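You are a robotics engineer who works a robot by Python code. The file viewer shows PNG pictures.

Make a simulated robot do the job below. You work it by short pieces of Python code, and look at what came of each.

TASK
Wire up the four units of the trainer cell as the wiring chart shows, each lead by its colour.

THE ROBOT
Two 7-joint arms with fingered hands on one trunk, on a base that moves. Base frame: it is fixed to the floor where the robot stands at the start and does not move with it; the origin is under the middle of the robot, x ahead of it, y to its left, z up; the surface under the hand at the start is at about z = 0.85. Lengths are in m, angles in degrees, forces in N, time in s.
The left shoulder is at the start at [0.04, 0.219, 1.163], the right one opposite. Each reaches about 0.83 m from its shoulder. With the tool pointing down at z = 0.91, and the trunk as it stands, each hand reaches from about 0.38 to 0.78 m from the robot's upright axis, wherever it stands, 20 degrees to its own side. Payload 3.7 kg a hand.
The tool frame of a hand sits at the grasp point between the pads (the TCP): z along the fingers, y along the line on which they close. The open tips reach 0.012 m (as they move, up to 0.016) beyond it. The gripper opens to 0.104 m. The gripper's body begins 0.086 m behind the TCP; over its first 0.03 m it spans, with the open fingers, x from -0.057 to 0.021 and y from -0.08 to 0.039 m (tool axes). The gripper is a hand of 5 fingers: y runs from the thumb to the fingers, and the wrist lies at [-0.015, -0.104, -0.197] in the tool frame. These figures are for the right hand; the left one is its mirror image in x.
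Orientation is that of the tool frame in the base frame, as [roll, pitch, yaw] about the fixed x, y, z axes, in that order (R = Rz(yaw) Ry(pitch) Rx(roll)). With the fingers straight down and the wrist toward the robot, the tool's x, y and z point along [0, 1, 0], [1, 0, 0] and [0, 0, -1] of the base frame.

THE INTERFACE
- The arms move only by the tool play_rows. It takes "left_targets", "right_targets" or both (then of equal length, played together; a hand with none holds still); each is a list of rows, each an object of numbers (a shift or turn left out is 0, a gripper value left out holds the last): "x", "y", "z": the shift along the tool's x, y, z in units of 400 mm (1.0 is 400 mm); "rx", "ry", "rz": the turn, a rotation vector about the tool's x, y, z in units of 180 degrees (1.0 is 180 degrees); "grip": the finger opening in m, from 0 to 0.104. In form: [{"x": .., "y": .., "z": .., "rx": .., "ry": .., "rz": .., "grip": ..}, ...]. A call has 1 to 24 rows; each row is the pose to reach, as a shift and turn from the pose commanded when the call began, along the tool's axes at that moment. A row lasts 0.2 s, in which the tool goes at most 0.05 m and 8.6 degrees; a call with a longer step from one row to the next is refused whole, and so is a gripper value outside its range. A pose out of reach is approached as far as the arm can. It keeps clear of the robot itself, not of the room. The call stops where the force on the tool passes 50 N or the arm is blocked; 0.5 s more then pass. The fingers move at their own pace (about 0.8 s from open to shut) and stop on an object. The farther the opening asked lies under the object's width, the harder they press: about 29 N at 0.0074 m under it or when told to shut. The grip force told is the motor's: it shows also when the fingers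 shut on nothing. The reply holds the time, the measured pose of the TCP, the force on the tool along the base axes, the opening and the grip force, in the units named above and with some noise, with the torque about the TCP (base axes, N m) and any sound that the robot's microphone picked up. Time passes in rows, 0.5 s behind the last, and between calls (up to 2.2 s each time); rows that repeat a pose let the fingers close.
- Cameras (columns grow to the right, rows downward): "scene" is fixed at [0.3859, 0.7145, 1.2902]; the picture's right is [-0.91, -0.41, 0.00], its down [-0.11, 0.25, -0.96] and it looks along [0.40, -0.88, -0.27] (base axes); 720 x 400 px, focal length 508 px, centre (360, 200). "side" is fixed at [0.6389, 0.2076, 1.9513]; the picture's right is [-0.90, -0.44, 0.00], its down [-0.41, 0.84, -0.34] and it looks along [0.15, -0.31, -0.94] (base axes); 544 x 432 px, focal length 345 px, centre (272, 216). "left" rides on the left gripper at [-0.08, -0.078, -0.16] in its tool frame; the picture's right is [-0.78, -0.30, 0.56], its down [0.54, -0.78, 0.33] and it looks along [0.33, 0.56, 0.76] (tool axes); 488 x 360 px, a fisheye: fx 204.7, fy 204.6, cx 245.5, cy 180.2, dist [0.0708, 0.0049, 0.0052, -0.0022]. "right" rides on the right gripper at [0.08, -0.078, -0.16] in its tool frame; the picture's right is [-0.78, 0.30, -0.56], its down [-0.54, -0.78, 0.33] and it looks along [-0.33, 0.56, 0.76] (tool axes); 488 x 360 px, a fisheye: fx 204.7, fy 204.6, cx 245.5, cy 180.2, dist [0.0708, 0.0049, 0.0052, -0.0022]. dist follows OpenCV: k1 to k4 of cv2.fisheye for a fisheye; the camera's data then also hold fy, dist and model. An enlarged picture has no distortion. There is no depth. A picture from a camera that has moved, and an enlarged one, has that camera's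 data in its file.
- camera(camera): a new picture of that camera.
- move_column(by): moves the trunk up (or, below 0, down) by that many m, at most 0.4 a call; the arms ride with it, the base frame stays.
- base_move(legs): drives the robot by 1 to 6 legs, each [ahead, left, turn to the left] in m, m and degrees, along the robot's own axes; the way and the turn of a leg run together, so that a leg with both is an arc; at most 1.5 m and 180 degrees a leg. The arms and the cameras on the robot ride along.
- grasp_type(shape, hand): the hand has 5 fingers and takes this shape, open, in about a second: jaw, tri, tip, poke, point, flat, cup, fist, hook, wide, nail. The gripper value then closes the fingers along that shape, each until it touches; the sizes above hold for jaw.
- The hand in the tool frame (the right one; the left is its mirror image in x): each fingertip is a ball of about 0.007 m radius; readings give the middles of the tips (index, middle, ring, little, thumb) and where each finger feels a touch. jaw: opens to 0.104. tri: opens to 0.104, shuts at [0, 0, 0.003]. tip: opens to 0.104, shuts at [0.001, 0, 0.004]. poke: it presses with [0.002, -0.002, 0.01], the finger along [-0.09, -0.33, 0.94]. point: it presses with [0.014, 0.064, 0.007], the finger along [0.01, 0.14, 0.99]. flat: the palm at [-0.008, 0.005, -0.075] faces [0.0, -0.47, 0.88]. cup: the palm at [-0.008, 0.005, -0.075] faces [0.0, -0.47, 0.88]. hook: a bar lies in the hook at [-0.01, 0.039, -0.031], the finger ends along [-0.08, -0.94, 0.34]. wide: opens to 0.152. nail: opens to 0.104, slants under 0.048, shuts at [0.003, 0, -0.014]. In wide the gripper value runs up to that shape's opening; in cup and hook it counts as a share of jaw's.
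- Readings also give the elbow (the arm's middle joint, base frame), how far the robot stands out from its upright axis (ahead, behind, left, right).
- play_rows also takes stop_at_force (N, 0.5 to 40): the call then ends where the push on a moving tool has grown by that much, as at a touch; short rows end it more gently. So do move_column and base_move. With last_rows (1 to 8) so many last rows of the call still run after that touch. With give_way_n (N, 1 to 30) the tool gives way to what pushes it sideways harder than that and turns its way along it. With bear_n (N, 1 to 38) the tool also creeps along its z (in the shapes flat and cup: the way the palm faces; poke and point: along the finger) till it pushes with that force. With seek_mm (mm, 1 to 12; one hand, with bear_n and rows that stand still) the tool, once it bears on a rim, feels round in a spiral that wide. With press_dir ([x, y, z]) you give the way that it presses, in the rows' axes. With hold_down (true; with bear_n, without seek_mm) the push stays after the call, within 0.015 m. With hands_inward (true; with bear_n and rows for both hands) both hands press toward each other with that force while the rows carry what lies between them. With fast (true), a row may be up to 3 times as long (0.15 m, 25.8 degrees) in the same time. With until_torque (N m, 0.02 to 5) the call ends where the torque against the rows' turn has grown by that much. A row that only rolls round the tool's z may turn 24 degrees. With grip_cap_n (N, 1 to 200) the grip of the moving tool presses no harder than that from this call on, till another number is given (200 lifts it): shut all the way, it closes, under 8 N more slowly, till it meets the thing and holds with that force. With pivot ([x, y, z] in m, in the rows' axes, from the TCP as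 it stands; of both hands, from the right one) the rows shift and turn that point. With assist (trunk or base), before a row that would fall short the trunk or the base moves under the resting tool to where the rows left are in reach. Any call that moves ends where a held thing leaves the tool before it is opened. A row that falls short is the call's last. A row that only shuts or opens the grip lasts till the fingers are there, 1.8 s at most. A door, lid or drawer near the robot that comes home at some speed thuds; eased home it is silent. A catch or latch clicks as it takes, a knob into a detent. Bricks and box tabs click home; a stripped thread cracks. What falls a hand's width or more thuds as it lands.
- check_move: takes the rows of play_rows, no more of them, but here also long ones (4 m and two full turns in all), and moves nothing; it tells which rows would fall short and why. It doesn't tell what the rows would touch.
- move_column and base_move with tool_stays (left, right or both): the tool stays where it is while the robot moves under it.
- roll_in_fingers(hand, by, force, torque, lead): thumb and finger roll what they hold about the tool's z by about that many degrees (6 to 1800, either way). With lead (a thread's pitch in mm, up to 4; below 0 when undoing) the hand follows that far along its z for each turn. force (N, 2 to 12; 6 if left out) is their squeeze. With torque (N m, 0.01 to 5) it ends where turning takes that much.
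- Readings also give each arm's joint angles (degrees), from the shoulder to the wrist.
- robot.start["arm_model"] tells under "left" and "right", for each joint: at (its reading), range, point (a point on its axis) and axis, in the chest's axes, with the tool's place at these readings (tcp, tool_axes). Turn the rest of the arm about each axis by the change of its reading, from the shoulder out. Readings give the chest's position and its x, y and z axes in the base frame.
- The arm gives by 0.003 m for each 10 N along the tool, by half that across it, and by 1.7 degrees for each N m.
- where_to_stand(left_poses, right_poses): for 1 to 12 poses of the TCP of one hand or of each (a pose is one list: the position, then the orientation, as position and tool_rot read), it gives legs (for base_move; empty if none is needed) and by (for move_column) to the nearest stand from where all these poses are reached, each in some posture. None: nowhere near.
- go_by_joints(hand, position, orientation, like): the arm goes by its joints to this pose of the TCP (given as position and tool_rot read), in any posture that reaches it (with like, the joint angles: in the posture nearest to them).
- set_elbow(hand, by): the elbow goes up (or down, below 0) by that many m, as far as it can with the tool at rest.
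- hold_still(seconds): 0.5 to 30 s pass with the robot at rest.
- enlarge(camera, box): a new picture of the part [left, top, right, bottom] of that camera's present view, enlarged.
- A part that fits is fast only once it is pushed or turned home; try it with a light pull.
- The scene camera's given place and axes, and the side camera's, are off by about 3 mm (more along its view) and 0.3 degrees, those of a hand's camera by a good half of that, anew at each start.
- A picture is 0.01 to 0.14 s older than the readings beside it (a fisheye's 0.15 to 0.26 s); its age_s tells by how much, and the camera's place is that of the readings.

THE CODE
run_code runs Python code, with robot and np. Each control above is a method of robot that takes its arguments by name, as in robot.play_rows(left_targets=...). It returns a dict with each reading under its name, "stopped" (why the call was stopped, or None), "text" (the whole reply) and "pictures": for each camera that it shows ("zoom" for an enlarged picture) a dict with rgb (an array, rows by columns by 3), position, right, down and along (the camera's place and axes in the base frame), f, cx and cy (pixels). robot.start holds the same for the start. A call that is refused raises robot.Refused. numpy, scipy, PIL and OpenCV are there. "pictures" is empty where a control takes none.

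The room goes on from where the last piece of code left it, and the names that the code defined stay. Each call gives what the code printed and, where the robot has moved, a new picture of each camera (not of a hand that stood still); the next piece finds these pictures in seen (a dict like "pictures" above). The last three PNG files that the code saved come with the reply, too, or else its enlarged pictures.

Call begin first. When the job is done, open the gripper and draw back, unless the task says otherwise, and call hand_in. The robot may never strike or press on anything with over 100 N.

Request:
begin()

```text
The code runs in /workdir/runs/start0.
clock: 0.0
left_position: [0.4019, 0.1433, 1.1868]
left_tool_rot: [-179.9, -0.1, 90.1]
left_ft_force: [0.5, 0.9, -0.3]
left_moment: [0.02, -0.01, -0.03]
left_width: 0.1036
left_grasp_force: 0.0
left_shape: jaw
left_fingertips: [[-0.0067, 0.0578, 0.0028], [0.011, 0.059, 0.0038], [0.0281, 0.06, 0.0001], [0.0434, 0.0564, -0.0189], [0.0003, -0.0584, 0.0021]]
left_joint angles: [114.1, 43.8, -69.7, 119.1, 87.2, -104.3, 73.4]
left_elbow: [0.2587, 0.4287, 1.2692]
right_position: [0.3923, -0.2832, 1.1602]
right_tool_rot: [180.0, 0.1, 89.9]
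right_ft_force: [0.1, -1.0, 0.3]
right_moment: [0.0, 0.0, 0.0]
right_width: 0.1034
right_grasp_force: 0.1
right_shape: jaw
right_fingertips: [[0.0065, 0.0578, 0.0032], [-0.0105, 0.0581, 0.0041], [-0.0281, 0.0595, 0.0001], [-0.0426, 0.0573, -0.0191], [-0.0001, -0.0591, 0.0024]]
right_joint angles: [80.6, 61.2, -32.0, 123.7, -99.6, 113.6, -130.3]
right_elbow: [0.2031, -0.4906, 1.1528]
trunk travel left (down, up): [-0.4, 0.071]
robot x, y, heading: [0.0012, 0.0022, -0.1]
stands out: [0.478, 0.344, 0.495, 0.571]
chest position: [0.0018, -0.001, 1.1625]
chest axes: [[1.0, 0.0, -0.0016], [0.0, 1.0, 0.0006], [0.0016, -0.0006, 1.0]]
at 0 s; pictures: scene, right, left, side
```

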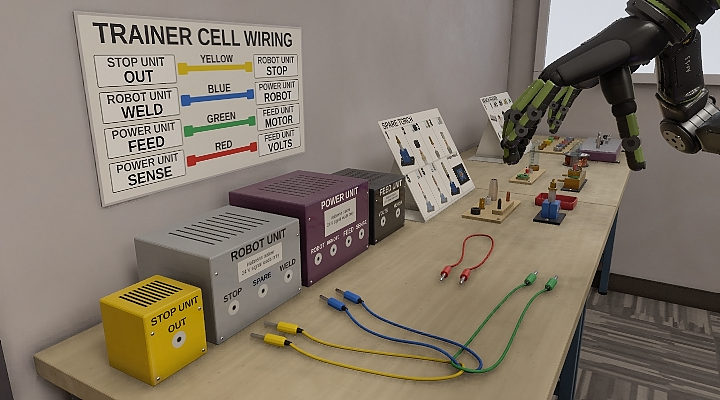

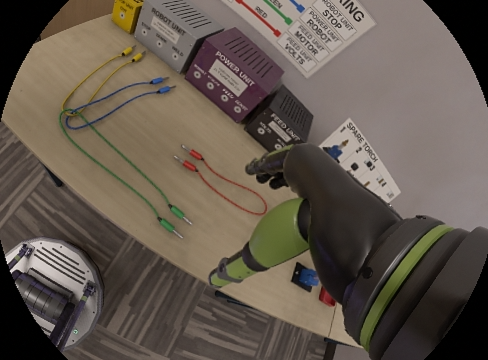

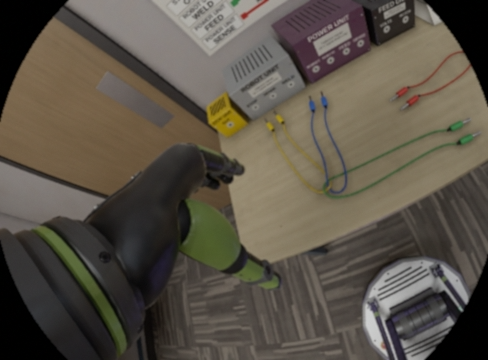

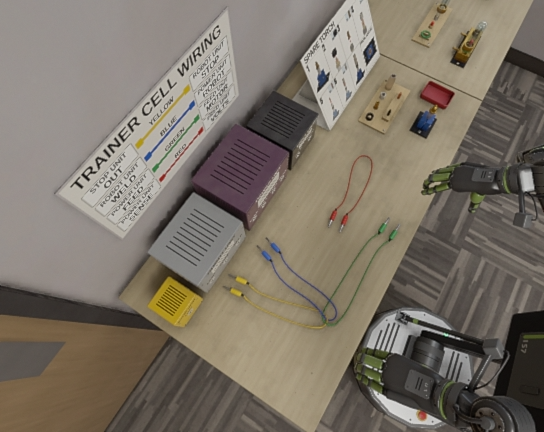

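```python
import numpy as np, cv2
from PIL import Image
print(robot.start.keys())
for k,v in robot.start['pictures'].items():
    print(k,{a:(b if a!='rgb' else b.shape) for a,b in v.items()})
print(robot.start['arm_model'])
def save(p,name,s=1):
    im=Image.fromarray(np.asarray(p['rgb']).astype(np.uint8))
    if s!=1: im=im.resize((int(im.width*s),int(im.height*s)),Image.LANCZOS)
    im.save(name)
z1=robot.enlarge(camera='scene',box=[70,0,320,210])['pictures']['zoom']; save(z1,'a.png')
z2=robot.enlarge(camera='scene',box=[280,160,420,290])['pictures']['zoom']; save(z2,'b.png')
z3=robot.enlarge(camera='scene',box=[130,220,380,390])['pictures']['zoom']; save(z3,'c.png')
print({a:(b if a!='rgb' else b.shape) for a,b in z1.items()})
```

```text
dict_keys(['stopped', 'text', 'clock', 'left_position', 'left_tool_rot', 'left_ft_force', 'left_moment', 'left_width', 'left_grasp_force', 'left_shape', 'left_fingertips', 'left_joint angles', 'left_elbow', 'right_position', 'right_tool_rot', 'right_ft_force', 'right_moment', 'right_width', 'right_grasp_force', 'right_shape', 'right_fingertips', 'right_joint angles', 'right_elbow', 'trunk travel left (down, up)', 'robot x, y, heading', 'stands out', 'chest position', 'chest axes', 'pictures', 'arm_model'])
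scene {'position': array([0.3859, 0.7145, 1.2902]), 'right': array([-0.911 , -0.4124,  0.    ]), 'down': array([-0.113 ,  0.2497, -0.9617]), 'along': array([ 0.3966, -0.8761, -0.2741]), 'f': 507.6, 'cx': 360.0, 'cy': 200.0, 'age_s': 0.046, 'rgb': (400, 720, 3)}
right {'position': array([ 0.3153, -0.206 ,  1.3212]), 'right': array([ 0.2949, -0.777 ,  0.5561]), 'down': array([-0.7769, -0.5339, -0.334 ]), 'along': array([ 0.5564, -0.3335, -0.7611]), 'f': 204.7, 'cx': 245.5, 'cy': 180.2, 'fy': 204.6, 'dist': array([ 0.0708,  0.0049,  0.0052, -0.0022]), 'model': 'fisheye', 'age_s': 0.246, 'rgb': (360, 488, 3)}
left {'position': array([0.3256, 0.062 , 1.3463]), 'right': array([-0.2994, -0.7755, -0.5559]), 'down': array([-0.7773,  0.5361, -0.3292]), 'along': array([ 0.5534,  0.3335, -0.7633]), 'f': 204.7, 'cx': 245.5, 'cy': 180.2, 'fy': 204.6, 'dist': array([ 0.0708,  0.0049,  0.0052, -0.0022]), 'model': 'fisheye', 'age_s': 0.21, 'rgb': (360, 488, 3)}
side {'position': array([0.6389, 0.2076, 1.9513]), 'right': array([-0.8976, -0.4408,  0.    ]), 'down': array([-0.414 ,  0.843 , -0.3434]), 'along': array([ 0.1514, -0.3083, -0.9392]), 'f': 345.1, 'cx': 272.0, 'cy': 216.0, 'age_s': 0.047, 'rgb': (432, 544, 3)}
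{'left': {'at': [114.06, 43.76, -69.7, 119.15, 87.24, -104.27, 73.39], 'range': [[-66.0, 170.0], [-23.0, 147.0], [-147.0, 147.0], [2.0, 144.0], [-164.0, 164.0], [-115.0, 115.0], [-172.0, 172.0]], 'point': [[0.0382, 0.1513, 0.0006], [0.0382, 0.2198, 0.0005], [0.1009, 0.2857, 0.0286], [0.2562, 0.4258, 0.1058], [0.2789, 0.3443, 0.1508], [0.2932, 0.1595, 0.2234], [0.3264, 0.1594, 0.1796]], 'axis': [[0.0, -1.0, 0.0006], [-0.4091, 0.0005, 0.9125], [-0.659, -0.6919, -0.2951], [0.6027, -0.251, -0.7575], [-0.072, 0.9282, -0.365], [-0.7648, -0.2863, -0.5772], [-0.6028, 0.0014, 0.7979]], 'slides': [False, False, False, False, False, False, False], 'tcp': [0.3979, 0.1441, 0.0263], 'tool_axes': [[0.0005, 1.0, -0.0013], [1.0, -0.0005, 0.0012], [0.0012, -0.0013, -1.0]]}, 'right': {'at': [80.61, 61.18, -31.97, 123.75, -99.65, 113.61, -130.27], 'range': [[-66.0, 170.0], [-23.0, 147.0], [-147.0, 147.0], [2.0, 144.0], [-164.0, 164.0], [-115.0, 115.0], [-172.0, 172.0]], 'point': [[0.0382, -0.1499, 0.0007], [0.0382, -0.2184, 0.0008], [0.0835, -0.3018, -0.0066], [0.201, -0.4913, -0.0085], [0.2371, -0.4375, 0.062], [0.283, -0.2982, 0.1967], [0.3162, -0.2983, 0.1529]], 'axis': [[0.0, -1.0, 0.0006], [-0.1617, -0.0006, -0.9868], [0.4757, -0.8762, -0.0774], [-0.6479, -0.4085, 0.643], [0.2305, 0.6993, 0.6766], [-0.6072, 0.6467, -0.4616], [0.6044, -0.0011, -0.7967]], 'slides': [False, False, False, False, False, False, False], 'tcp': [0.3881, -0.2835, -0.0002], 'tool_axes': [[0.0011, 1.0, -0.0006], [1.0, -0.0011, 0.0033], [0.0033, -0.0006, -1.0]]}}
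{'position': array([0.3859, 0.7145, 1.2902]), 'right': array([-0.911 , -0.4124,  0.    ]), 'down': array([-0.113 ,  0.2497, -0.9617]), 'along': array([ 0.3966, -0.8761, -0.2741]), 'f': 966.9, 'cx': 674.3, 'cy': 381.0, 'age_s': 0.046, 'rgb': (400, 720, 3)}
at 0 s; pictures: a.png, b.png, c.png
```

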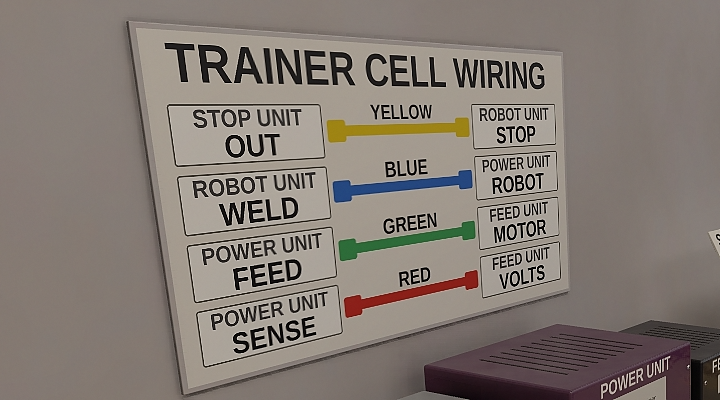

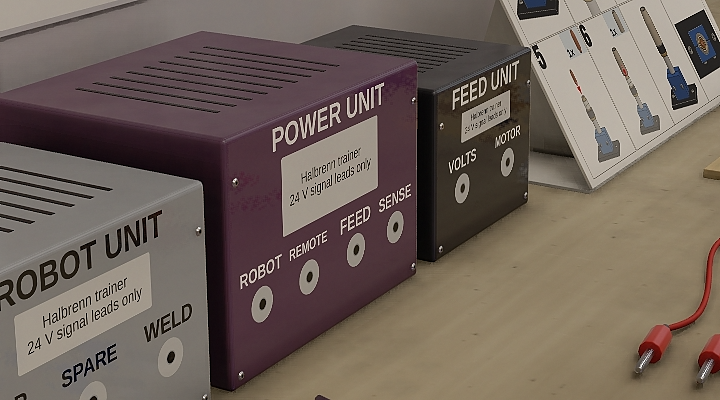

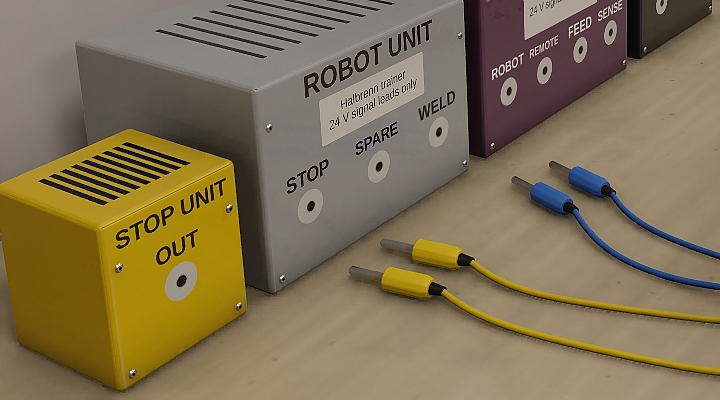

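```python
Z={}
def zoom(cam,box,name=None):
    p=robot.enlarge(camera=cam,box=[int(b) for b in box])['pictures']['zoom']
    if name: save(p,name); Z[name]=p
    return p
zoom('scene',[410,320,530,390],'a.png')
zoom('scene',[420,225,580,315],'b.png')
zoom('side',[140,130,420,350],'c.png')
```

```text
at 0 s; pictures: a.png, b.png, c.png
```

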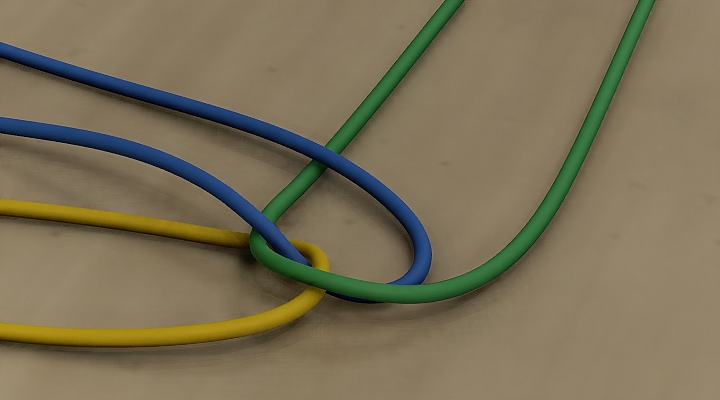

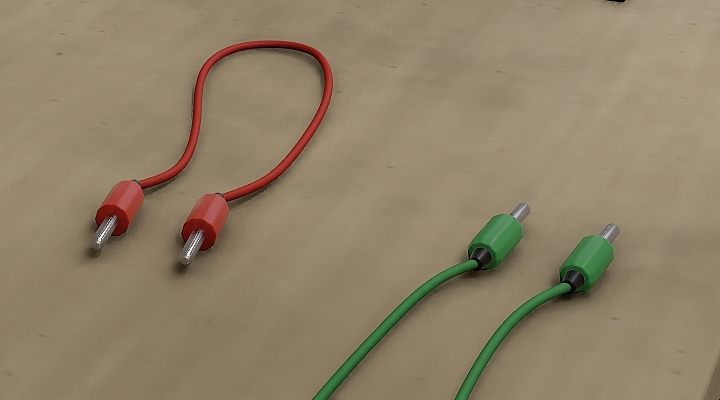

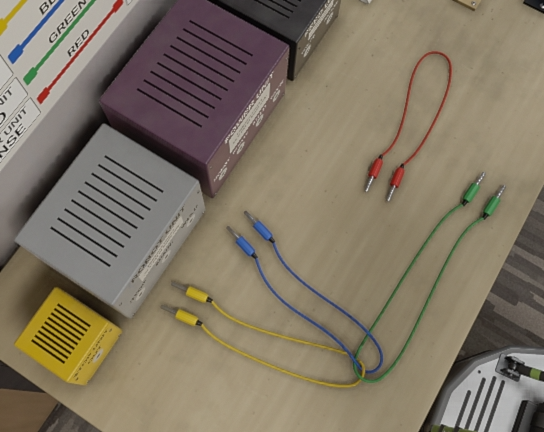

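```python
def ray(p,u,v):
    if p.get('model')=='fisheye':
        K=np.array([[p['f'],0,p['cx']],[0,p['fy'],p['cy']],[0,0,1.]])
        xy=cv2.fisheye.undistortPoints(np.array([[[u,v]]],float),K,np.array(p['dist'],float))[0,0]
    else:
        xy=[(u-p['cx'])/p['f'],(v-p['cy'])/p['f']]
    d=np.array(p['right'])*xy[0]+np.array(p['down'])*xy[1]+np.array(p['along'])
    return np.array(p['position']),d/np.linalg.norm(d)
def onz(p,u,v,z):
    o,d=ray(p,u,v); return o+d*(z-o[2])/d[2]
def onx(p,u,v,x):
    o,d=ray(p,u,v); return o+d*(x-o[0])/d[0]
def tri(*obs):
    A=np.zeros((3,3));b=np.zeros(3);rs=[]
    for p,u,v in obs:
        o,d=ray(p,u,v);M=np.eye(3)-np.outer(d,d);A+=M;b+=M@o;rs.append((o,M))
    X=np.linalg.solve(A,b)
    return X,[round(float(np.linalg.norm(M@(X-o))),4) for o,M in rs]
def proj(p,X):
    X=np.array(X,float)-p['position']
    c=np.array([X@p['right'],X@p['down'],X@p['along']])
    if p.get('model')=='fisheye':
        r=np.hypot(c[0],c[1]);th=np.arctan2(r,c[2]);k=p['dist']
        td=th*(1+k[0]*th**2+k[1]*th**4+k[2]*th**6+k[3]*th**8)
        return np.array([p['cx']+p['f']*td*c[0]/max(r,1e-9),p['cy']+p['fy']*td*c[1]/max(r,1e-9)])
    return np.array([p['cx']+p['f']*c[0]/c[2],p['cy']+p['f']*c[1]/c[2]])
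np.set_printoptions(precision=4,suppress=True)
zoom('side',[300,295,355,340],'a.png')
zoom('left',[305,160,365,205],'b.png')
zoom('right',[45,90,105,135],'c.png')
```

```text
at 0 s; pictures: a.png, b.png, c.png
```

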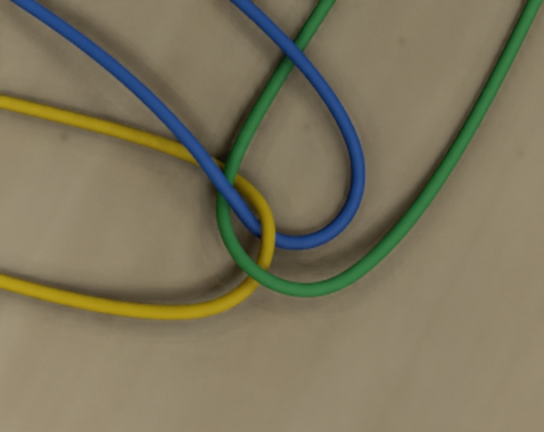

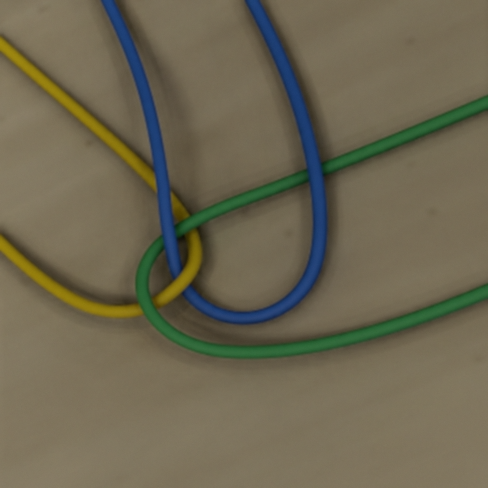

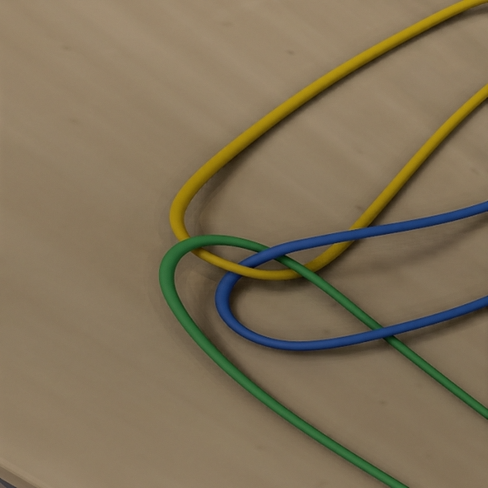

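```python
S={}
S['sc_L']=zoom('scene',[150,250,310,360],'a.png')
S['r_units']=zoom('right',[170,50,310,160],'b.png')
S['l_units']=zoom('left',[200,70,340,150],'c.png')
```

```text
at 0 s; pictures: a.png, b.png, c.png
```

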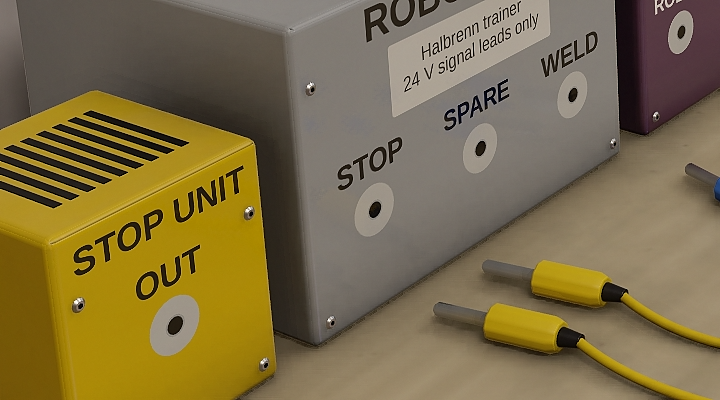

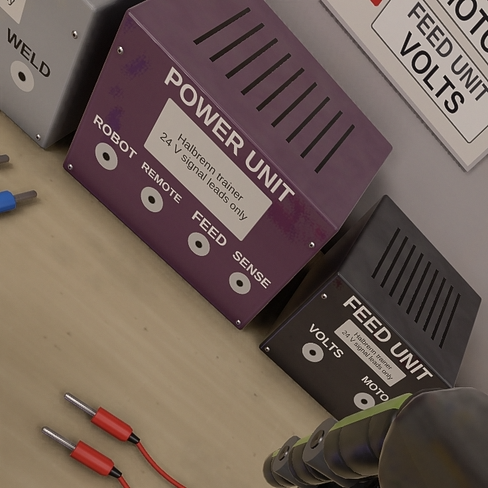

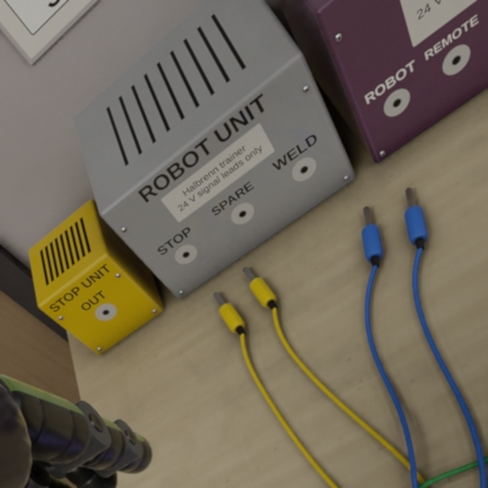

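```python
a=S['sc_L'];r=S['r_units'];l=S['l_units']
S['sc_R']=z2
print('OUT',tri((a,175.5,325),(l,106.5,312.5)))
print('STOP',tri((a,375,209.5),(l,186,254.5)))
print('SPARE',tri((a,480.5,148.5),(l,243,214)))
print('WELD',tri((a,572.5,95),(l,304,170),(r,22.5,76)))
print('ROBOT',tri((a,681,32.5),(l,397,103),(r,106.5,156),(z2,262.5,304)))
print('REMOTE',tri((l,457,60),(r,152,199.5),(z2,309.5,277)))
print('FEED',tri((r,199,244),(z2,356,250)))
print('SENSE',tri((r,240,283),(z2,395.5,227)))
print('VOLTS',tri((r,312.5,352),(z2,462.5,188.5)))
print('MOTOR',tri((r,365,401),(z2,507.5,161)))
print('Y1 tip',tri((a,435,310),(l,217,293)),'Y1 back',tri((a,580,341),(l,241,331)))
print('Y2 tip',tri((a,484,267),(l,246,268)),'Y2 back',tri((a,624,297),(l,274,307)))
print('corner robot unit bottom L',tri((a,318,346),(l,181,298)),'R',tri((a,619,154),(l,355,178)))
print('top L',tri((a,291,30),(l,106,217)))
S['side_plugs']=zoom('side',[210,225,300,305],'a.png')
S['side_plugs2']=zoom('side',[320,195,410,255],'b.png')
S['sc_plugs']=zoom('scene',[240,275,380,355],'c.png')
```

```text
OUT (array([0.8867, 0.2346, 0.8989]), [0.0005, 0.0005])
STOP (array([0.8745, 0.1258, 0.8997]), [0.0003, 0.0003])
SPARE (array([0.8668, 0.0562, 0.8996]), [0.0005, 0.0005])
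WELD (array([ 0.8608, -0.0136,  0.9006]), [0.0011, 0.0024, 0.0033])
ROBOT (array([ 0.8499, -0.1077,  0.9008]), [0.0008, 0.0021, 0.0033, 0.0006])
REMOTE (array([ 0.8439, -0.1624,  0.9009]), [0.0023, 0.0029, 0.0008])
FEED (array([ 0.8381, -0.2222,  0.9019]), [0.0017, 0.0017])
SENSE (array([ 0.8317, -0.2765,  0.9022]), [0.0016, 0.0016])
VOLTS (array([ 0.8196, -0.379 ,  0.9028]), [0.0015, 0.0015])
MOTOR (array([ 0.8108, -0.4582,  0.904 ]), [0.0013, 0.0013])
Y1 tip (array([0.8468, 0.1238, 0.8552]), [0.0005, 0.0005]) Y1 back (array([0.7745, 0.1217, 0.8588]), [0.0018, 0.0018])
Y2 tip (array([0.8482, 0.0843, 0.856 ]), [0.0002, 0.0002]) Y2 back (array([0.7755, 0.0821, 0.8579]), [0.001, 0.001])
corner robot unit bottom L (array([0.8813, 0.162 , 0.8504]), [0.0001, 0.0001]) R (array([ 0.8567, -0.0508,  0.8514]), [0.0002, 0.0002])
top L (array([0.8804, 0.161 , 0.995 ]), [0.0027, 0.0027])
at 0 s; pictures: a.png, b.png, c.png
```

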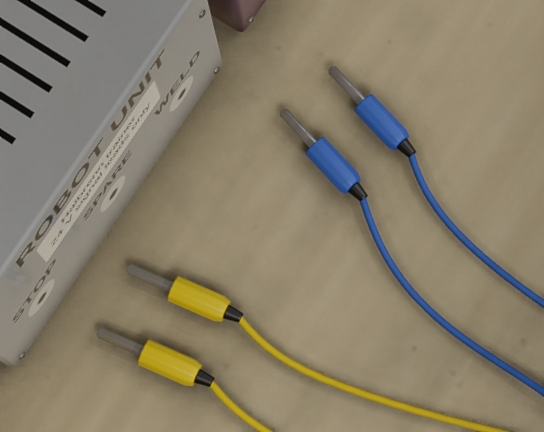

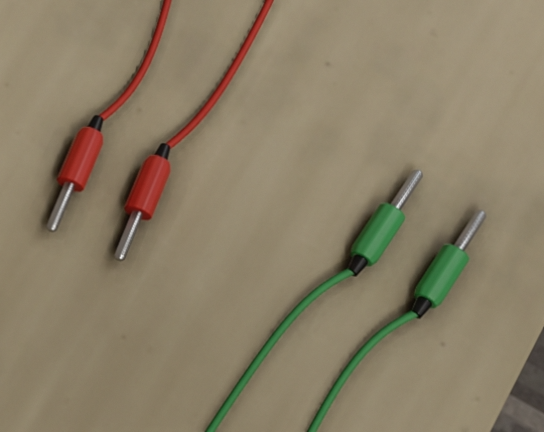

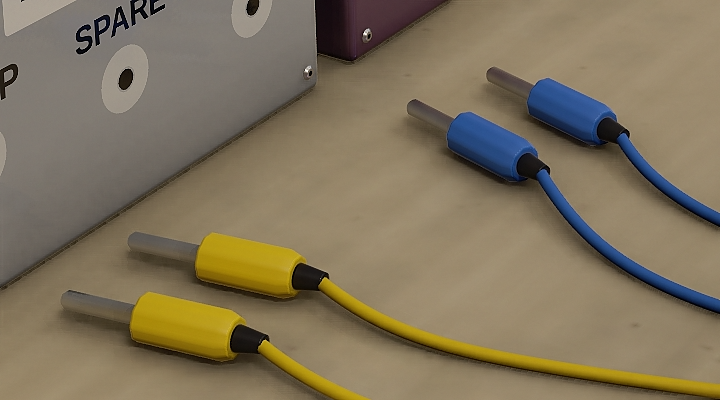

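```python
sp=S['side_plugs'];sp2=S['side_plugs2'];sc=S['sc_plugs']
for n,pts in {'Y1':[((98,331),(63,299)),((143,352),(134,313)),((199,375),(236,338)),((212,382),(266,345))],
              'Y2':[((129,269),(130,240)),((173,288),(200,254)),((228,311),(298,274)),((241,318),(326,282))],
              'B1':[((283,110),(410,105)),((313,147),(453,128)),((352,185),(525,163)),((364,198),(545,173))],
              'B2':[((332,68),(489,73)),((363,102),(534,94)),((402,142),(605,128)),((413,154),(624,137))]}.items():
    print(n,[ (tri((sp,*p),(sc,*q))) for p,q in pts])
for n,pts in {'R1':[(51,229),(70,184),(93,130),(98,117)],'R2':[(119,259),(137,213),(160,157),(165,145)],'G1':[(419,172),(394,209),(362,257),(354,272)],'G2':[(483,213),(458,249),(425,298),(417,315)]}.items():
    print(n,[onz(sp2,*p,0.859) for p in pts])
sd=robot.start['pictures']['side']
for n,p in {'edge1':(302,430),'edge2':(422,222),'edge3':(480,102),'corner back L':(120,297),'left edge':(270,410),'knot':(325,320),'red bend':(365,155)}.items():
    print(n,onz(sd,*p,0.85))
print('power top', tri((z2,222,140),(r,132,7)), tri((z2,417,61),(r,333,218)))
print('feed top', tri((z2,437,92),(r,332,272)))
```

```text
Y1 [(array([0.8483, 0.1263, 0.8575]), [0.0025, 0.0025]), (array([0.8196, 0.1262, 0.8594]), [0.0014, 0.0014]), (array([0.7842, 0.1231, 0.8577]), [0.0019, 0.0019]), (array([0.7747, 0.1228, 0.8575]), [0.0029, 0.0029])]
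Y2 [(array([0.8495, 0.0869, 0.8581]), [0.0023, 0.0023]), (array([0.8215, 0.0858, 0.8588]), [0.0015, 0.0015]), (array([0.7859, 0.0832, 0.8586]), [0.002, 0.002]), (array([0.7766, 0.083 , 0.8578]), [0.0029, 0.0029])]
B1 [(array([ 0.8117, -0.039 ,  0.8582]), [0.0025, 0.0025]), (array([ 0.7855, -0.0256,  0.8605]), [0.0017, 0.0017]), (array([ 0.7533, -0.0162,  0.8579]), [0.003, 0.003]), (array([ 0.7434, -0.0122,  0.8581]), [0.003, 0.003])]
B2 [(array([ 0.7971, -0.0757,  0.8579]), [0.0023, 0.0023]), (array([ 0.7712, -0.064 ,  0.8597]), [0.0014, 0.0014]), (array([ 0.7383, -0.053 ,  0.8577]), [0.0027, 0.0027]), (array([ 0.729 , -0.0492,  0.8577]), [0.0027, 0.0027])]
R1 [array([ 0.6288, -0.1983,  0.859 ]), array([ 0.6296, -0.2272,  0.859 ]), array([ 0.6305, -0.2626,  0.859 ]), array([ 0.631, -0.271,  0.859])]
R2 [array([ 0.5886, -0.1988,  0.859 ]), array([ 0.5898, -0.2278,  0.859 ]), array([ 0.5908, -0.2641,  0.859 ]), array([ 0.5909, -0.272 ,  0.859 ])]
G1 [array([ 0.458 , -0.3194,  0.859 ]), array([ 0.4631, -0.2926,  0.859 ]), array([ 0.4695, -0.2586,  0.859 ]), array([ 0.4704, -0.2485,  0.859 ])]
G2 [array([ 0.4182, -0.3121,  0.859 ]), array([ 0.4237, -0.2862,  0.859 ]), array([ 0.4306, -0.2516,  0.859 ]), array([ 0.4313, -0.2406,  0.859 ])]
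edge1 [0.4636 0.376  0.85  ]
edge2 [ 0.3523 -0.3578  0.85  ]
edge3 [ 0.3017 -0.9293  0.85  ]
corner back L [1.1244 0.298  0.85  ]
left edge [0.5649 0.3712 0.85  ]
knot [0.5214 0.0788 0.85  ]
red bend [ 0.6172 -0.5146  0.85  ]
power top (array([ 0.859 , -0.0773,  1.0209]), [0.0028, 0.0028]) (array([ 0.8254, -0.2993,  1.0251]), [0.0031, 0.0031])
feed top (array([ 0.8213, -0.3317,  0.9913]), [0.0003, 0.0003])
at 0 s; pictures: none, as the robot has not moved
```

```python
r=robot.grasp_type(shape='tri',hand='right'); print(r['right_fingertips'])
r=robot.grasp_type(shape='tip',hand='left'); print(r['left_fingertips'])
r=robot.play_rows(left_targets=[{'grip':0.018}]*2,right_targets=[{'grip':0.018}]*2)
print(r['text'])
```

```text
[[0.0083, 0.0579, 0.0034], [-0.0092, 0.0589, 0.0036], [-0.0251, -0.0084, -0.0497], [-0.0365, -0.0098, -0.0565], [-0.0001, -0.0591, 0.0024]]
[[-0.0001, 0.0581, 0.0027], [0.0096, -0.0039, -0.0431], [0.025, -0.0067, -0.0508], [0.0359, -0.0098, -0.057], [0.0003, -0.0584, 0.0021]]
clock: 4.8
left_position: [0.4013, 0.1434, 1.1879]
left_tool_rot: [-179.8, -0.1, 90.1]
left_ft_force: [0.6, 0.2, -0.9]
left_mean force: [-0.08, -0.02, 0.07]
left_moment: [-0.01, -0.03, -0.01]
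left_width: 0.0165
left_grasp_force: 0.0
left_shape: tip
left_fingertips: [[-0.0001, 0.0151, 0.0044], [0.0097, -0.004, -0.0467], [0.025, -0.0071, -0.055], [0.0367, -0.0082, -0.0618], [-0.0003, -0.0173, 0.003]]
left_joint angles: [114.2, 43.8, -69.6, 119.2, 87.4, -104.4, 73.3]
left_elbow: [0.2587, 0.4287, 1.2692]
right_position: [0.3916, -0.2841, 1.1616]
right_tool_rot: [180.0, 0.0, 89.9]
right_ft_force: [-0.1, -0.8, -0.6]
right_mean force: [-0.09, 0.08, 0.06]
right_moment: [0.01, 0.03, 0.03]
right_width: 0.0183
right_grasp_force: 0.2
right_shape: tri
right_fingertips: [[0.009, 0.0162, 0.0038], [-0.0085, 0.0163, 0.0037], [-0.0252, -0.0073, -0.0558], [-0.0362, -0.0076, -0.0623], [-0.0003, -0.0168, 0.0035]]
right_joint angles: [80.9, 61.0, -32.0, 123.7, -99.4, 113.9, -130.1]
right_elbow: [0.2031, -0.4907, 1.154]
left joints allow a turn about the tool's z of: [170.0, -140.0]
right joints allow a turn about the tool's z of: [140.0, -40.0]
trunk travel left (down, up): [-0.4, 0.071]
robot x, y, heading: [0.0012, 0.0022, -0.1]
stands out: [0.446, 0.344, 0.496, 0.571]
chest position: [0.0017, -0.001, 1.1625]
chest axes: [[1.0, 0.0, -0.0015], [0.0, 1.0, 0.0006], [0.0015, -0.0006, 1.0]]
at 5 s; pictures: scene, right, left, side
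```

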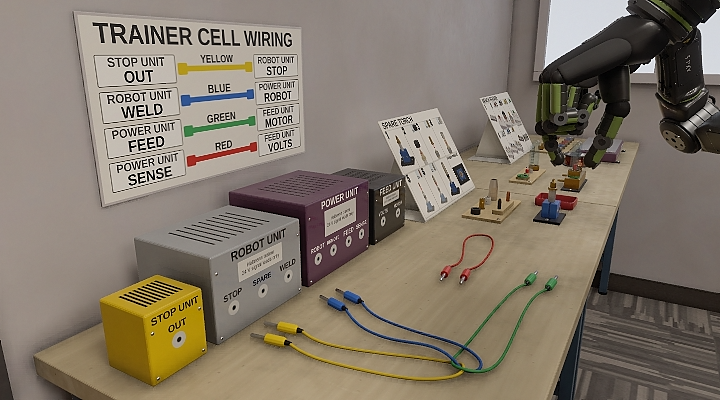

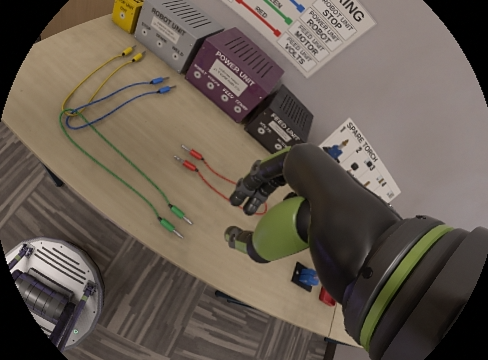

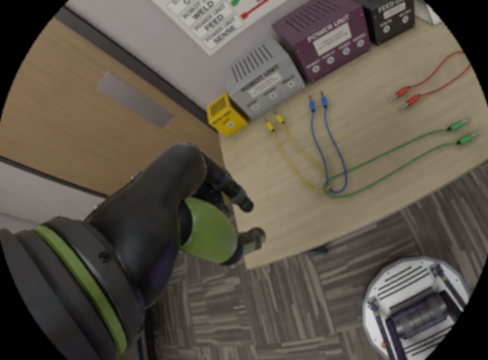

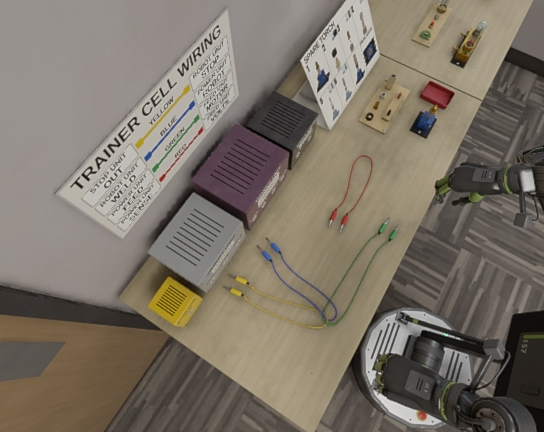

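```python
zoom('side',[330,270,544,432],'a.png')
zoom('left',[290,200,488,360],'b.png')
zoom('right',[0,150,250,360],'c.png')
L=seen['left']
for p in [(364,310),(380,275),(420,257),(460,270),(370,345)]:
    print([onz(L,*p,z) for z in (0.15,0.25,0.3)])
for p in [(358,360),(365,330),(390,309),(420,306),(365,395),(395,425)]:
    print([onz(seen['side'],*p,z) for z in (0.15,0.25,0.3)])
for p in [(248,267),(330,243),(400,210),(480,160)]:
    X=onz(L,*p,0.85);print('edge',X,X[:2]@[0.994,-0.109])
```

```text
[array([0.0945, 0.2306, 0.15  ]), array([0.1137, 0.2166, 0.25  ]), array([0.1232, 0.2096, 0.3   ])]
[array([0.2237, 0.0801, 0.15  ]), array([0.2321, 0.0787, 0.25  ]), array([0.2362, 0.078 , 0.3   ])]
[array([ 0.2046, -0.1405,  0.15  ]), array([ 0.2145, -0.1235,  0.25  ]), array([ 0.2195, -0.115 ,  0.3   ])]
[array([ 0.044 , -0.2842,  0.15  ]), array([ 0.0673, -0.2552,  0.25  ]), array([ 0.079 , -0.2406,  0.3   ])]
[array([-0.0908,  0.2734,  0.15  ]), array([-0.0562,  0.2558,  0.25  ]), array([-0.0389,  0.247 ,  0.3   ])]
[array([0.2312, 0.0971, 0.15  ]), array([0.2538, 0.1033, 0.25  ]), array([0.2651, 0.1063, 0.3   ])]
[array([ 0.25  , -0.0467,  0.15  ]), array([ 0.2716, -0.0326,  0.25  ]), array([ 0.2824, -0.0255,  0.3   ])]
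[array([ 0.1726, -0.1972,  0.15  ]), array([ 0.1985, -0.1747,  0.25  ]), array([ 0.2114, -0.1635,  0.3   ])]
[array([ 0.0409, -0.2783,  0.15  ]), array([ 0.0741, -0.2513,  0.25  ]), array([ 0.0907, -0.2378,  0.3   ])]
[array([0.1468, 0.224 , 0.15  ]), array([0.1741, 0.2231, 0.25  ]), array([0.1878, 0.2226, 0.3   ])]
[array([-0.0194,  0.2785,  0.15  ]), array([0.0171, 0.2745, 0.25  ]), array([0.0354, 0.2726, 0.3   ])]
edge [0.4338 0.3688 0.85  ] 0.39104187378984795
edge [0.397  0.1377 0.85  ] 0.3796419650457206
edge [ 0.3817 -0.037   0.85  ] 0.38348303048670207
edge [ 0.3674 -0.263   0.85  ] 0.39382806978418106
at 5 s; pictures: a.png, b.png, c.png
```

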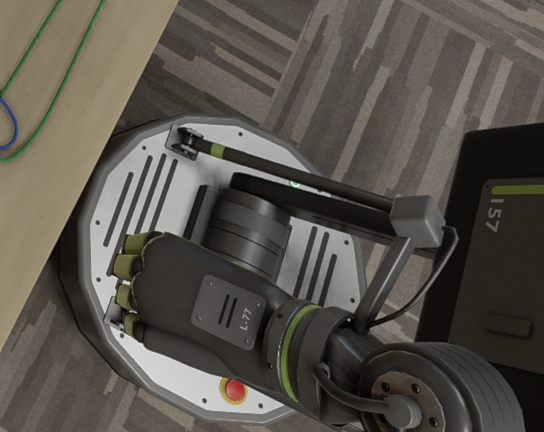

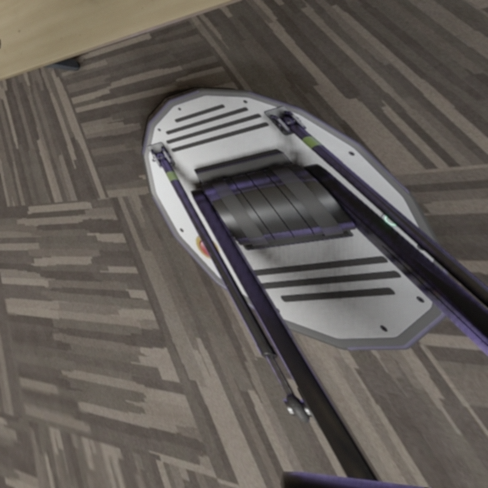

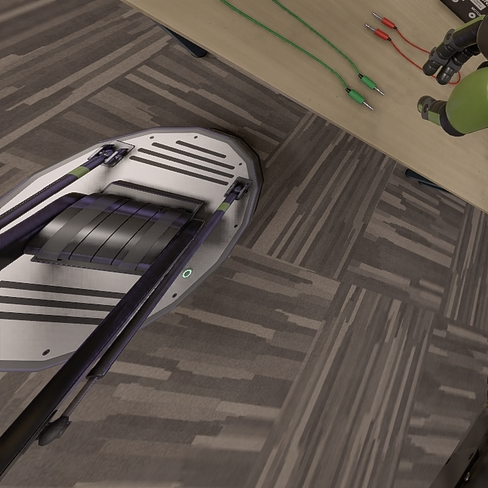

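```python
for nm,p in [('b.png',(72,65)),('c.png',(198,52)),('c.png',(412,175))]:
    X=onz(Z[nm],*p,0.0);print(X,X[:2]@[0.994,-0.109],X[:2]@[0.109,0.994])
zoom('scene',[520,200,720,400],'a.png')
from scipy.spatial.transform import Rotation as Rot
from scipy.optimize import least_squares
AM=robot.start['arm_model']
def fk(hand,q):
    m=AM[hand];R=np.eye(3);t=np.zeros(3);pts=[]
    for i in range(7):
        a=np.array(m['axis'][i]);a=a/np.linalg.norm(a);p=np.array(m['point'][i])
        pts.append(R@p+t)
        Ri=Rot.from_rotvec(a*np.radians(q[i]-m['at'][i])).as_matrix()
        t=R@(p-Ri@p)+t;R=R@Ri
    return R@np.array(m['tcp'])+t,R@np.array(m['tool_axes']).T,pts
def ik(hand,P,R,q0,w=0.02):
    rg=np.array(AM[hand]['range']);mid=rg.mean(1);half=(rg[:,1]-rg[:,0])/2
    def f(q):
        p,r,_=fk(hand,q)
        return np.r_[(p-P)*100,Rot.from_matrix(r@R.T).as_rotvec()*20,w*((q-mid)/half)**3*10]
    s=least_squares(f,np.clip(q0,rg[:,0]+1,rg[:,1]-1),bounds=(rg[:,0],rg[:,1]))
    return s.x,np.linalg.norm(s.fun[:6])
def gripR(hand,head,tilt):
    # pin heading (deg) horizontal; tilt: fingers lean toward the pin's direction
    h=np.radians(head);a=np.array([np.cos(h),np.sin(h),0]);dn=np.array([0,0,-1.]);t=np.radians(tilt)
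    z=dn*np.cos(t)+a*np.sin(t);f=a*np.cos(t)-dn*np.sin(t)
    x=f if hand=='right' else -f
    return np.c_[x,np.cross(z,x),z]
for hand in ['right','left']:
    sg=-1 if hand=='right' else 1
    for x in (0.5,0.6,0.7):
        for y in (-0.1,0.1,0.25,0.4):
            q,e=ik(hand,np.array([x,sg*y,0.9-1.1625]),gripR(hand,0,10),AM[hand]['at'])
            print(hand,x,sg*y,q.round(0),round(e,2),fk(hand,q)[2][3].round(2))
```

```text
[0.5008 0.3344 0.    ] 0.4613828346416795 0.38701037168246094
[0.4974 0.329  0.    ] 0.45858934389719874 0.38123591170955207
[ 0.361  -0.9175  0.    ] 0.45881994409217247 -0.8726816594362893
right 0.5 0.1 [  81.  -23.  -90.   45. -122.  115.  -23.] 1.2 [ 0.32 -0.08 -0.05]
right 0.5 -0.1 [ 103.    7. -121.   86.  -92.   96.  -11.] 0.0 [ 0.35 -0.24  0.06]
right 0.5 -0.25 [ 103.   32. -122.   99. -106.   95.  -20.] 0.0 [ 0.31 -0.37  0.05]
right 0.5 -0.4 [  96.   56. -112.   99. -122.   94.  -40.] 0.0 [ 0.23 -0.47  0.01]
right 0.6 0.1 [  82.  -23.  -90.   31. -126.  100.  -36.] 4.78 [ 0.32 -0.08 -0.04]
right 0.6 -0.1 [  93.   -0. -114.   53. -102.   97.  -34.] 0.0 [ 0.36 -0.2   0.01]
right 0.6 -0.25 [  96.   23. -116.   70. -108.   92.  -38.] 0.0 [ 0.34 -0.32  0.02]
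right 0.6 -0.4 [  93.   40. -110.   70. -118.   86.  -52.] 0.0 [ 0.29 -0.41  0.01]
right 0.7 0.1 [  83.  -23.  -90.   20. -129.   84.  -44.] 9.52 [ 0.32 -0.08 -0.04]
right 0.7 -0.1 [  84.  -16. -101.    8. -119.   85.  -60.] 3.01 [ 0.34 -0.11 -0.04]
right 0.7 -0.25 [  84.   -3. -103.    8. -117.   81.  -70.] 0.68 [ 0.35 -0.18 -0.04]
right 0.7 -0.4 [  84.   11. -102.    8. -116.   73.  -81.] 0.73 [ 0.35 -0.26 -0.04]
left 0.5 -0.1 [  80.  -23.  -90.   46.   58. -115.  157.] 1.28 [ 0.32  0.08 -0.05]
left 0.5 0.1 [ 100.    8. -118.   86.   85.  -99.  169.] 0.0 [0.35 0.24 0.05]
left 0.5 0.25 [  97.   34. -113.   99.   69. -101.  159.] 0.0 [0.31 0.38 0.03]
left 0.5 0.4 [ 86.  57. -98.  99.  53. -99. 137.] 0.0 [ 0.23  0.48 -0.01]
left 0.6 -0.1 [  82.  -23.  -90.   32.   54. -100.  144.] 4.84 [ 0.32  0.08 -0.04]
left 0.6 0.1 [  89.    1. -106.   53.   70. -101.  145.] 0.0 [ 0.36  0.21 -0.01]
left 0.6 0.25 [  90.   24. -105.   70.   64.  -97.  140.] 0.0 [ 0.34  0.33 -0.  ]
left 0.6 0.4 [ 84.  42. -94.  70.  52. -93. 124.] 0.0 [ 0.29  0.42 -0.03]
left 0.7 -0.1 [ 82. -23. -90.  20.  51. -84. 136.] 9.56 [ 0.32  0.08 -0.04]
left 0.7 0.1 [ 82. -16. -72.   8.  31. -86. 119.] 3.03 [ 0.34  0.11 -0.04]
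left 0.7 0.25 [ 82.  -3. -65.   8.  26. -83. 108.] 0.68 [ 0.35  0.18 -0.04]
left 0.7 0.4 [ 81.  10. -55.   8.  18. -75.  96.] 0.7 [ 0.35  0.26 -0.04]
at 5 s; pictures: a.png
```

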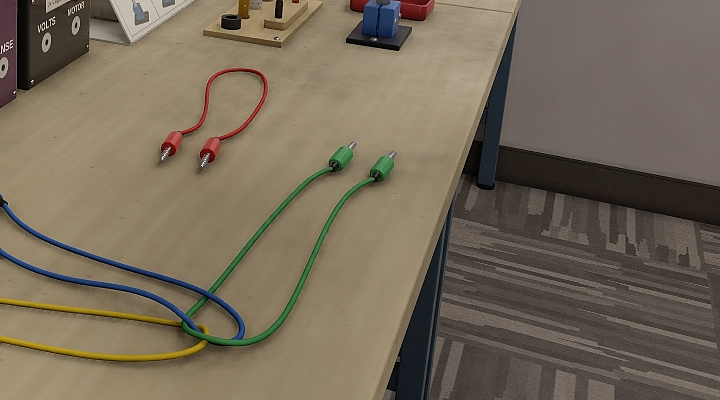

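```python
HD=-6.25
N=np.array([np.cos(np.radians(HD)),np.sin(np.radians(HD)),0]);T=np.array([-N[1],N[0],0]);UP=np.array([0,0,1.])
def W(n,t,z): return n*N+t*T+z*UP
def NT(X): X=np.array(X);return np.array([X@N,X@T,X[2]])
for p in [(500,313),(484,380)]:
    print([onz(seen['side'],*p,z) for z in (0.9,1.0,1.1,1.2,1.3)])
def inchest(P,R,stand,cz=1.1625):
    n0,t0,h=stand;Rb=Rot.from_euler('z',HD+h,degrees=True).as_matrix()
    return Rb.T@(P-W(n0,t0,cz)),Rb.T@R
for n0 in (0.1,0.15,0.2):
  for h in (0,20,35):
    for dt in (0.1,0.2,0.3,0.4):
        P,R=inchest(W(0.84,-dt,0.9),gripR('right',HD,10),(n0,0,h))
        q,e=ik('right',P,R,[95,20,-110,60,-105,92,-40])
        print(n0,h,dt,q.round(0),round(e,2))
```

```text
[array([ 0.0725, -0.1604,  0.9   ]), array([ 0.1264, -0.1254,  1.    ]), array([ 0.1803, -0.0904,  1.1   ]), array([ 0.2341, -0.0554,  1.2   ]), array([ 0.288 , -0.0204,  1.3   ])]
[array([0.0698, 0.0374, 0.9   ]), array([0.1239, 0.0536, 1.    ]), array([0.1781, 0.0698, 1.1   ]), array([0.2322, 0.086 , 1.2   ]), array([0.2863, 0.1022, 1.3   ])]
0.1 0 0.1 [  83.  -15.  -98.    8. -123.   79.  -61.] 5.58
0.1 0 0.2 [  84.   -7. -103.    8. -118.   77.  -67.] 3.88
0.1 0 0.3 [  84.    2. -103.    8. -117.   73.  -74.] 3.17
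0.1 0 0.4 [  83.   11.  -98.    8. -121.   67.  -80.] 3.51
0.1 20 0.1 [  84.    5. -103.    8. -115.   89.  -61.] 0.38
0.1 20 0.2 [  88.   27. -108.   36. -112.   89.  -55.] 0.0
0.1 20 0.3 [  88.   39. -106.   41. -116.   85.  -60.] 0.0
0.1 20 0.4 [  86.   46. -103.   35. -118.   78.  -71.] 0.0
0.1 35 0.1 [  92.   42. -112.   53. -108.   96.  -40.] 0.0
0.1 35 0.2 [  92.   57. -108.   62. -115.   94.  -44.] 0.0
0.1 35 0.3 [  87.   69. -101.   63. -121.   90.  -53.] 0.0
0.1 35 0.4 [  81.   76.  -93.   56. -124.   82.  -65.] 0.0
0.15 0 0.1 [  84.  -16. -102.    8. -119.   86.  -60.] 2.38
0.15 0 0.2 [  84.   -8. -103.    8. -117.   85.  -67.] 0.54
0.15 0 0.3 [  86.    7. -105.   21. -116.   82.  -68.] 0.01
0.15 0 0.4 [  84.   13. -102.   11. -116.   75.  -80.] 0.07
0.15 20 0.1 [  92.   22. -114.   50. -105.   96.  -38.] 0.0
0.15 20 0.2 [  94.   37. -113.   62. -110.   93.  -41.] 0.0
0.15 20 0.3 [  92.   50. -109.   65. -117.   90.  -48.] 0.0
0.15 20 0.4 [  89.   60. -103.   61. -121.   85.  -59.] 0.0
0.15 35 0.1 [  97.   49. -116.   73. -106.   99.  -28.] 0.0
0.15 35 0.2 [  94.   65. -110.   80. -115.   98.  -35.] 0.0
0.15 35 0.3 [  85.   77.  -97.   81. -123.   95.  -46.] 0.0
0.15 35 0.4 [  65.   86.  -77.   75. -126.   87.  -58.] 0.0
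0.2 0 0.1 [  87.   -8. -108.   29. -111.   96.  -48.] 0.01
0.2 0 0.2 [  91.   10. -112.   50. -108.   92.  -45.] 0.0
0.2 0 0.3 [  92.   23. -111.   56. -113.   88.  -50.] 0.0
0.2 0 0.4 [  90.   33. -108.   54. -117.   83.  -60.] 0.0
0.2 20 0.1 [  97.   28. -119.   70. -101.   97.  -26.] 0.0
0.2 20 0.2 [  97.   44. -116.   79. -109.   96.  -31.] 0.0
0.2 20 0.3 [  94.   58. -110.   82. -118.   95.  -40.] 0.0
0.2 20 0.4 [  88.   69. -101.   79. -124.   90.  -53.] 0.0
0.2 35 0.1 [ 100.   53. -119.   87. -105.  101.  -19.] 0.0
0.2 35 0.2 [  95.   71. -110.   94. -116.  103.  -28.] 0.0
0.2 35 0.3 [  74.   85.  -86.   95. -124.  100.  -41.] 0.0
0.2 35 0.4 [ -15.  111.  -24.   90. -105.   68.  -42.] 0.0
at 5 s; pictures: none, as the robot has not moved
```

```python
def projN(p,X):
    X=X-np.array(p['position'])
    c=np.stack([X@p['right'],X@p['down'],X@p['along']],-1)
    if p.get('model')=='fisheye':
        r=np.hypot(c[...,0],c[...,1]);th=np.arctan2(r,c[...,2]);k=p['dist']
        td=th*(1+k[0]*th**2+k[1]*th**4+k[2]*th**6+k[3]*th**8)
        return p['cx']+p['f']*td*c[...,0]/np.maximum(r,1e-9),p['cy']+p['fy']*td*c[...,1]/np.maximum(r,1e-9)
    return p['cx']+p['f']*c[...,0]/c[...,2],p['cy']+p['f']*c[...,1]/c[...,2]
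def ortho(ps,nr=(0.35,0.9),tr=(-0.55,0.42),z=0.855,res=0.001,name='o.png',grid=0.05):
    ns=np.arange(nr[1],nr[0],-res);ts=np.arange(tr[1],tr[0],-res)
    tt,nn=np.meshgrid(ts,ns);X=nn[...,None]*N+tt[...,None]*T+z*UP
    out=np.zeros(nn.shape+(3,),np.uint8)
    if isinstance(ps,dict): ps=[ps]
    for p in ps:
        u,v=projN(p,X);im=np.asarray(p['rgb']).astype(np.uint8)
        o=cv2.remap(im,(u-0.5).astype(np.float32),(v-0.5).astype(np.float32),cv2.INTER_CUBIC)
        m=(u>1)&(v>1)&(u<im.shape[1]-1)&(v<im.shape[0]-1);out[m]=o[m]
    ov=out.copy()
    for n in np.arange(np.ceil(nr[0]/grid)*grid,nr[1],grid):
        y=int(round((nr[1]-n)/res));cv2.line(ov,(0,y),(out.shape[1],y),(255,255,255),1);cv2.putText(out,'%.2f'%n,(0,y-2),0,0.38,(0,0,0),1);cv2.putText(ov,'%.2f'%n,(0,y-2),0,0.38,(0,0,0),1)
    for t in np.arange(np.ceil(tr[0]/grid)*grid,tr[1],grid):
        x=int(round((tr[1]-t)/res));cv2.line(ov,(x,0),(x,out.shape[0]),(255,255,255),1)
        for im in (out,ov): cv2.putText(im,'%.2f'%t,(x+1,out.shape[0]-4),0,0.38,(0,255,255),1)
    out=cv2.addWeighted(out,0.75,ov,0.25,0)
    Image.fromarray(out).save(name)
def sidemap(name='o.png',nr=(0.35,0.9),tr=(-0.55,0.42),res=0.001):
    ps=[robot.camera(camera='side')['pictures']['side']]
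    for b in ([170,240,310,350],[290,240,430,350],[200,140,340,250],[310,140,450,250]):
        ps.append(zoom('side',b))
    ortho(ps,nr=nr,tr=tr,name=name,res=res)
sidemap()
```

```text
at 5 s; pictures: o.png
```

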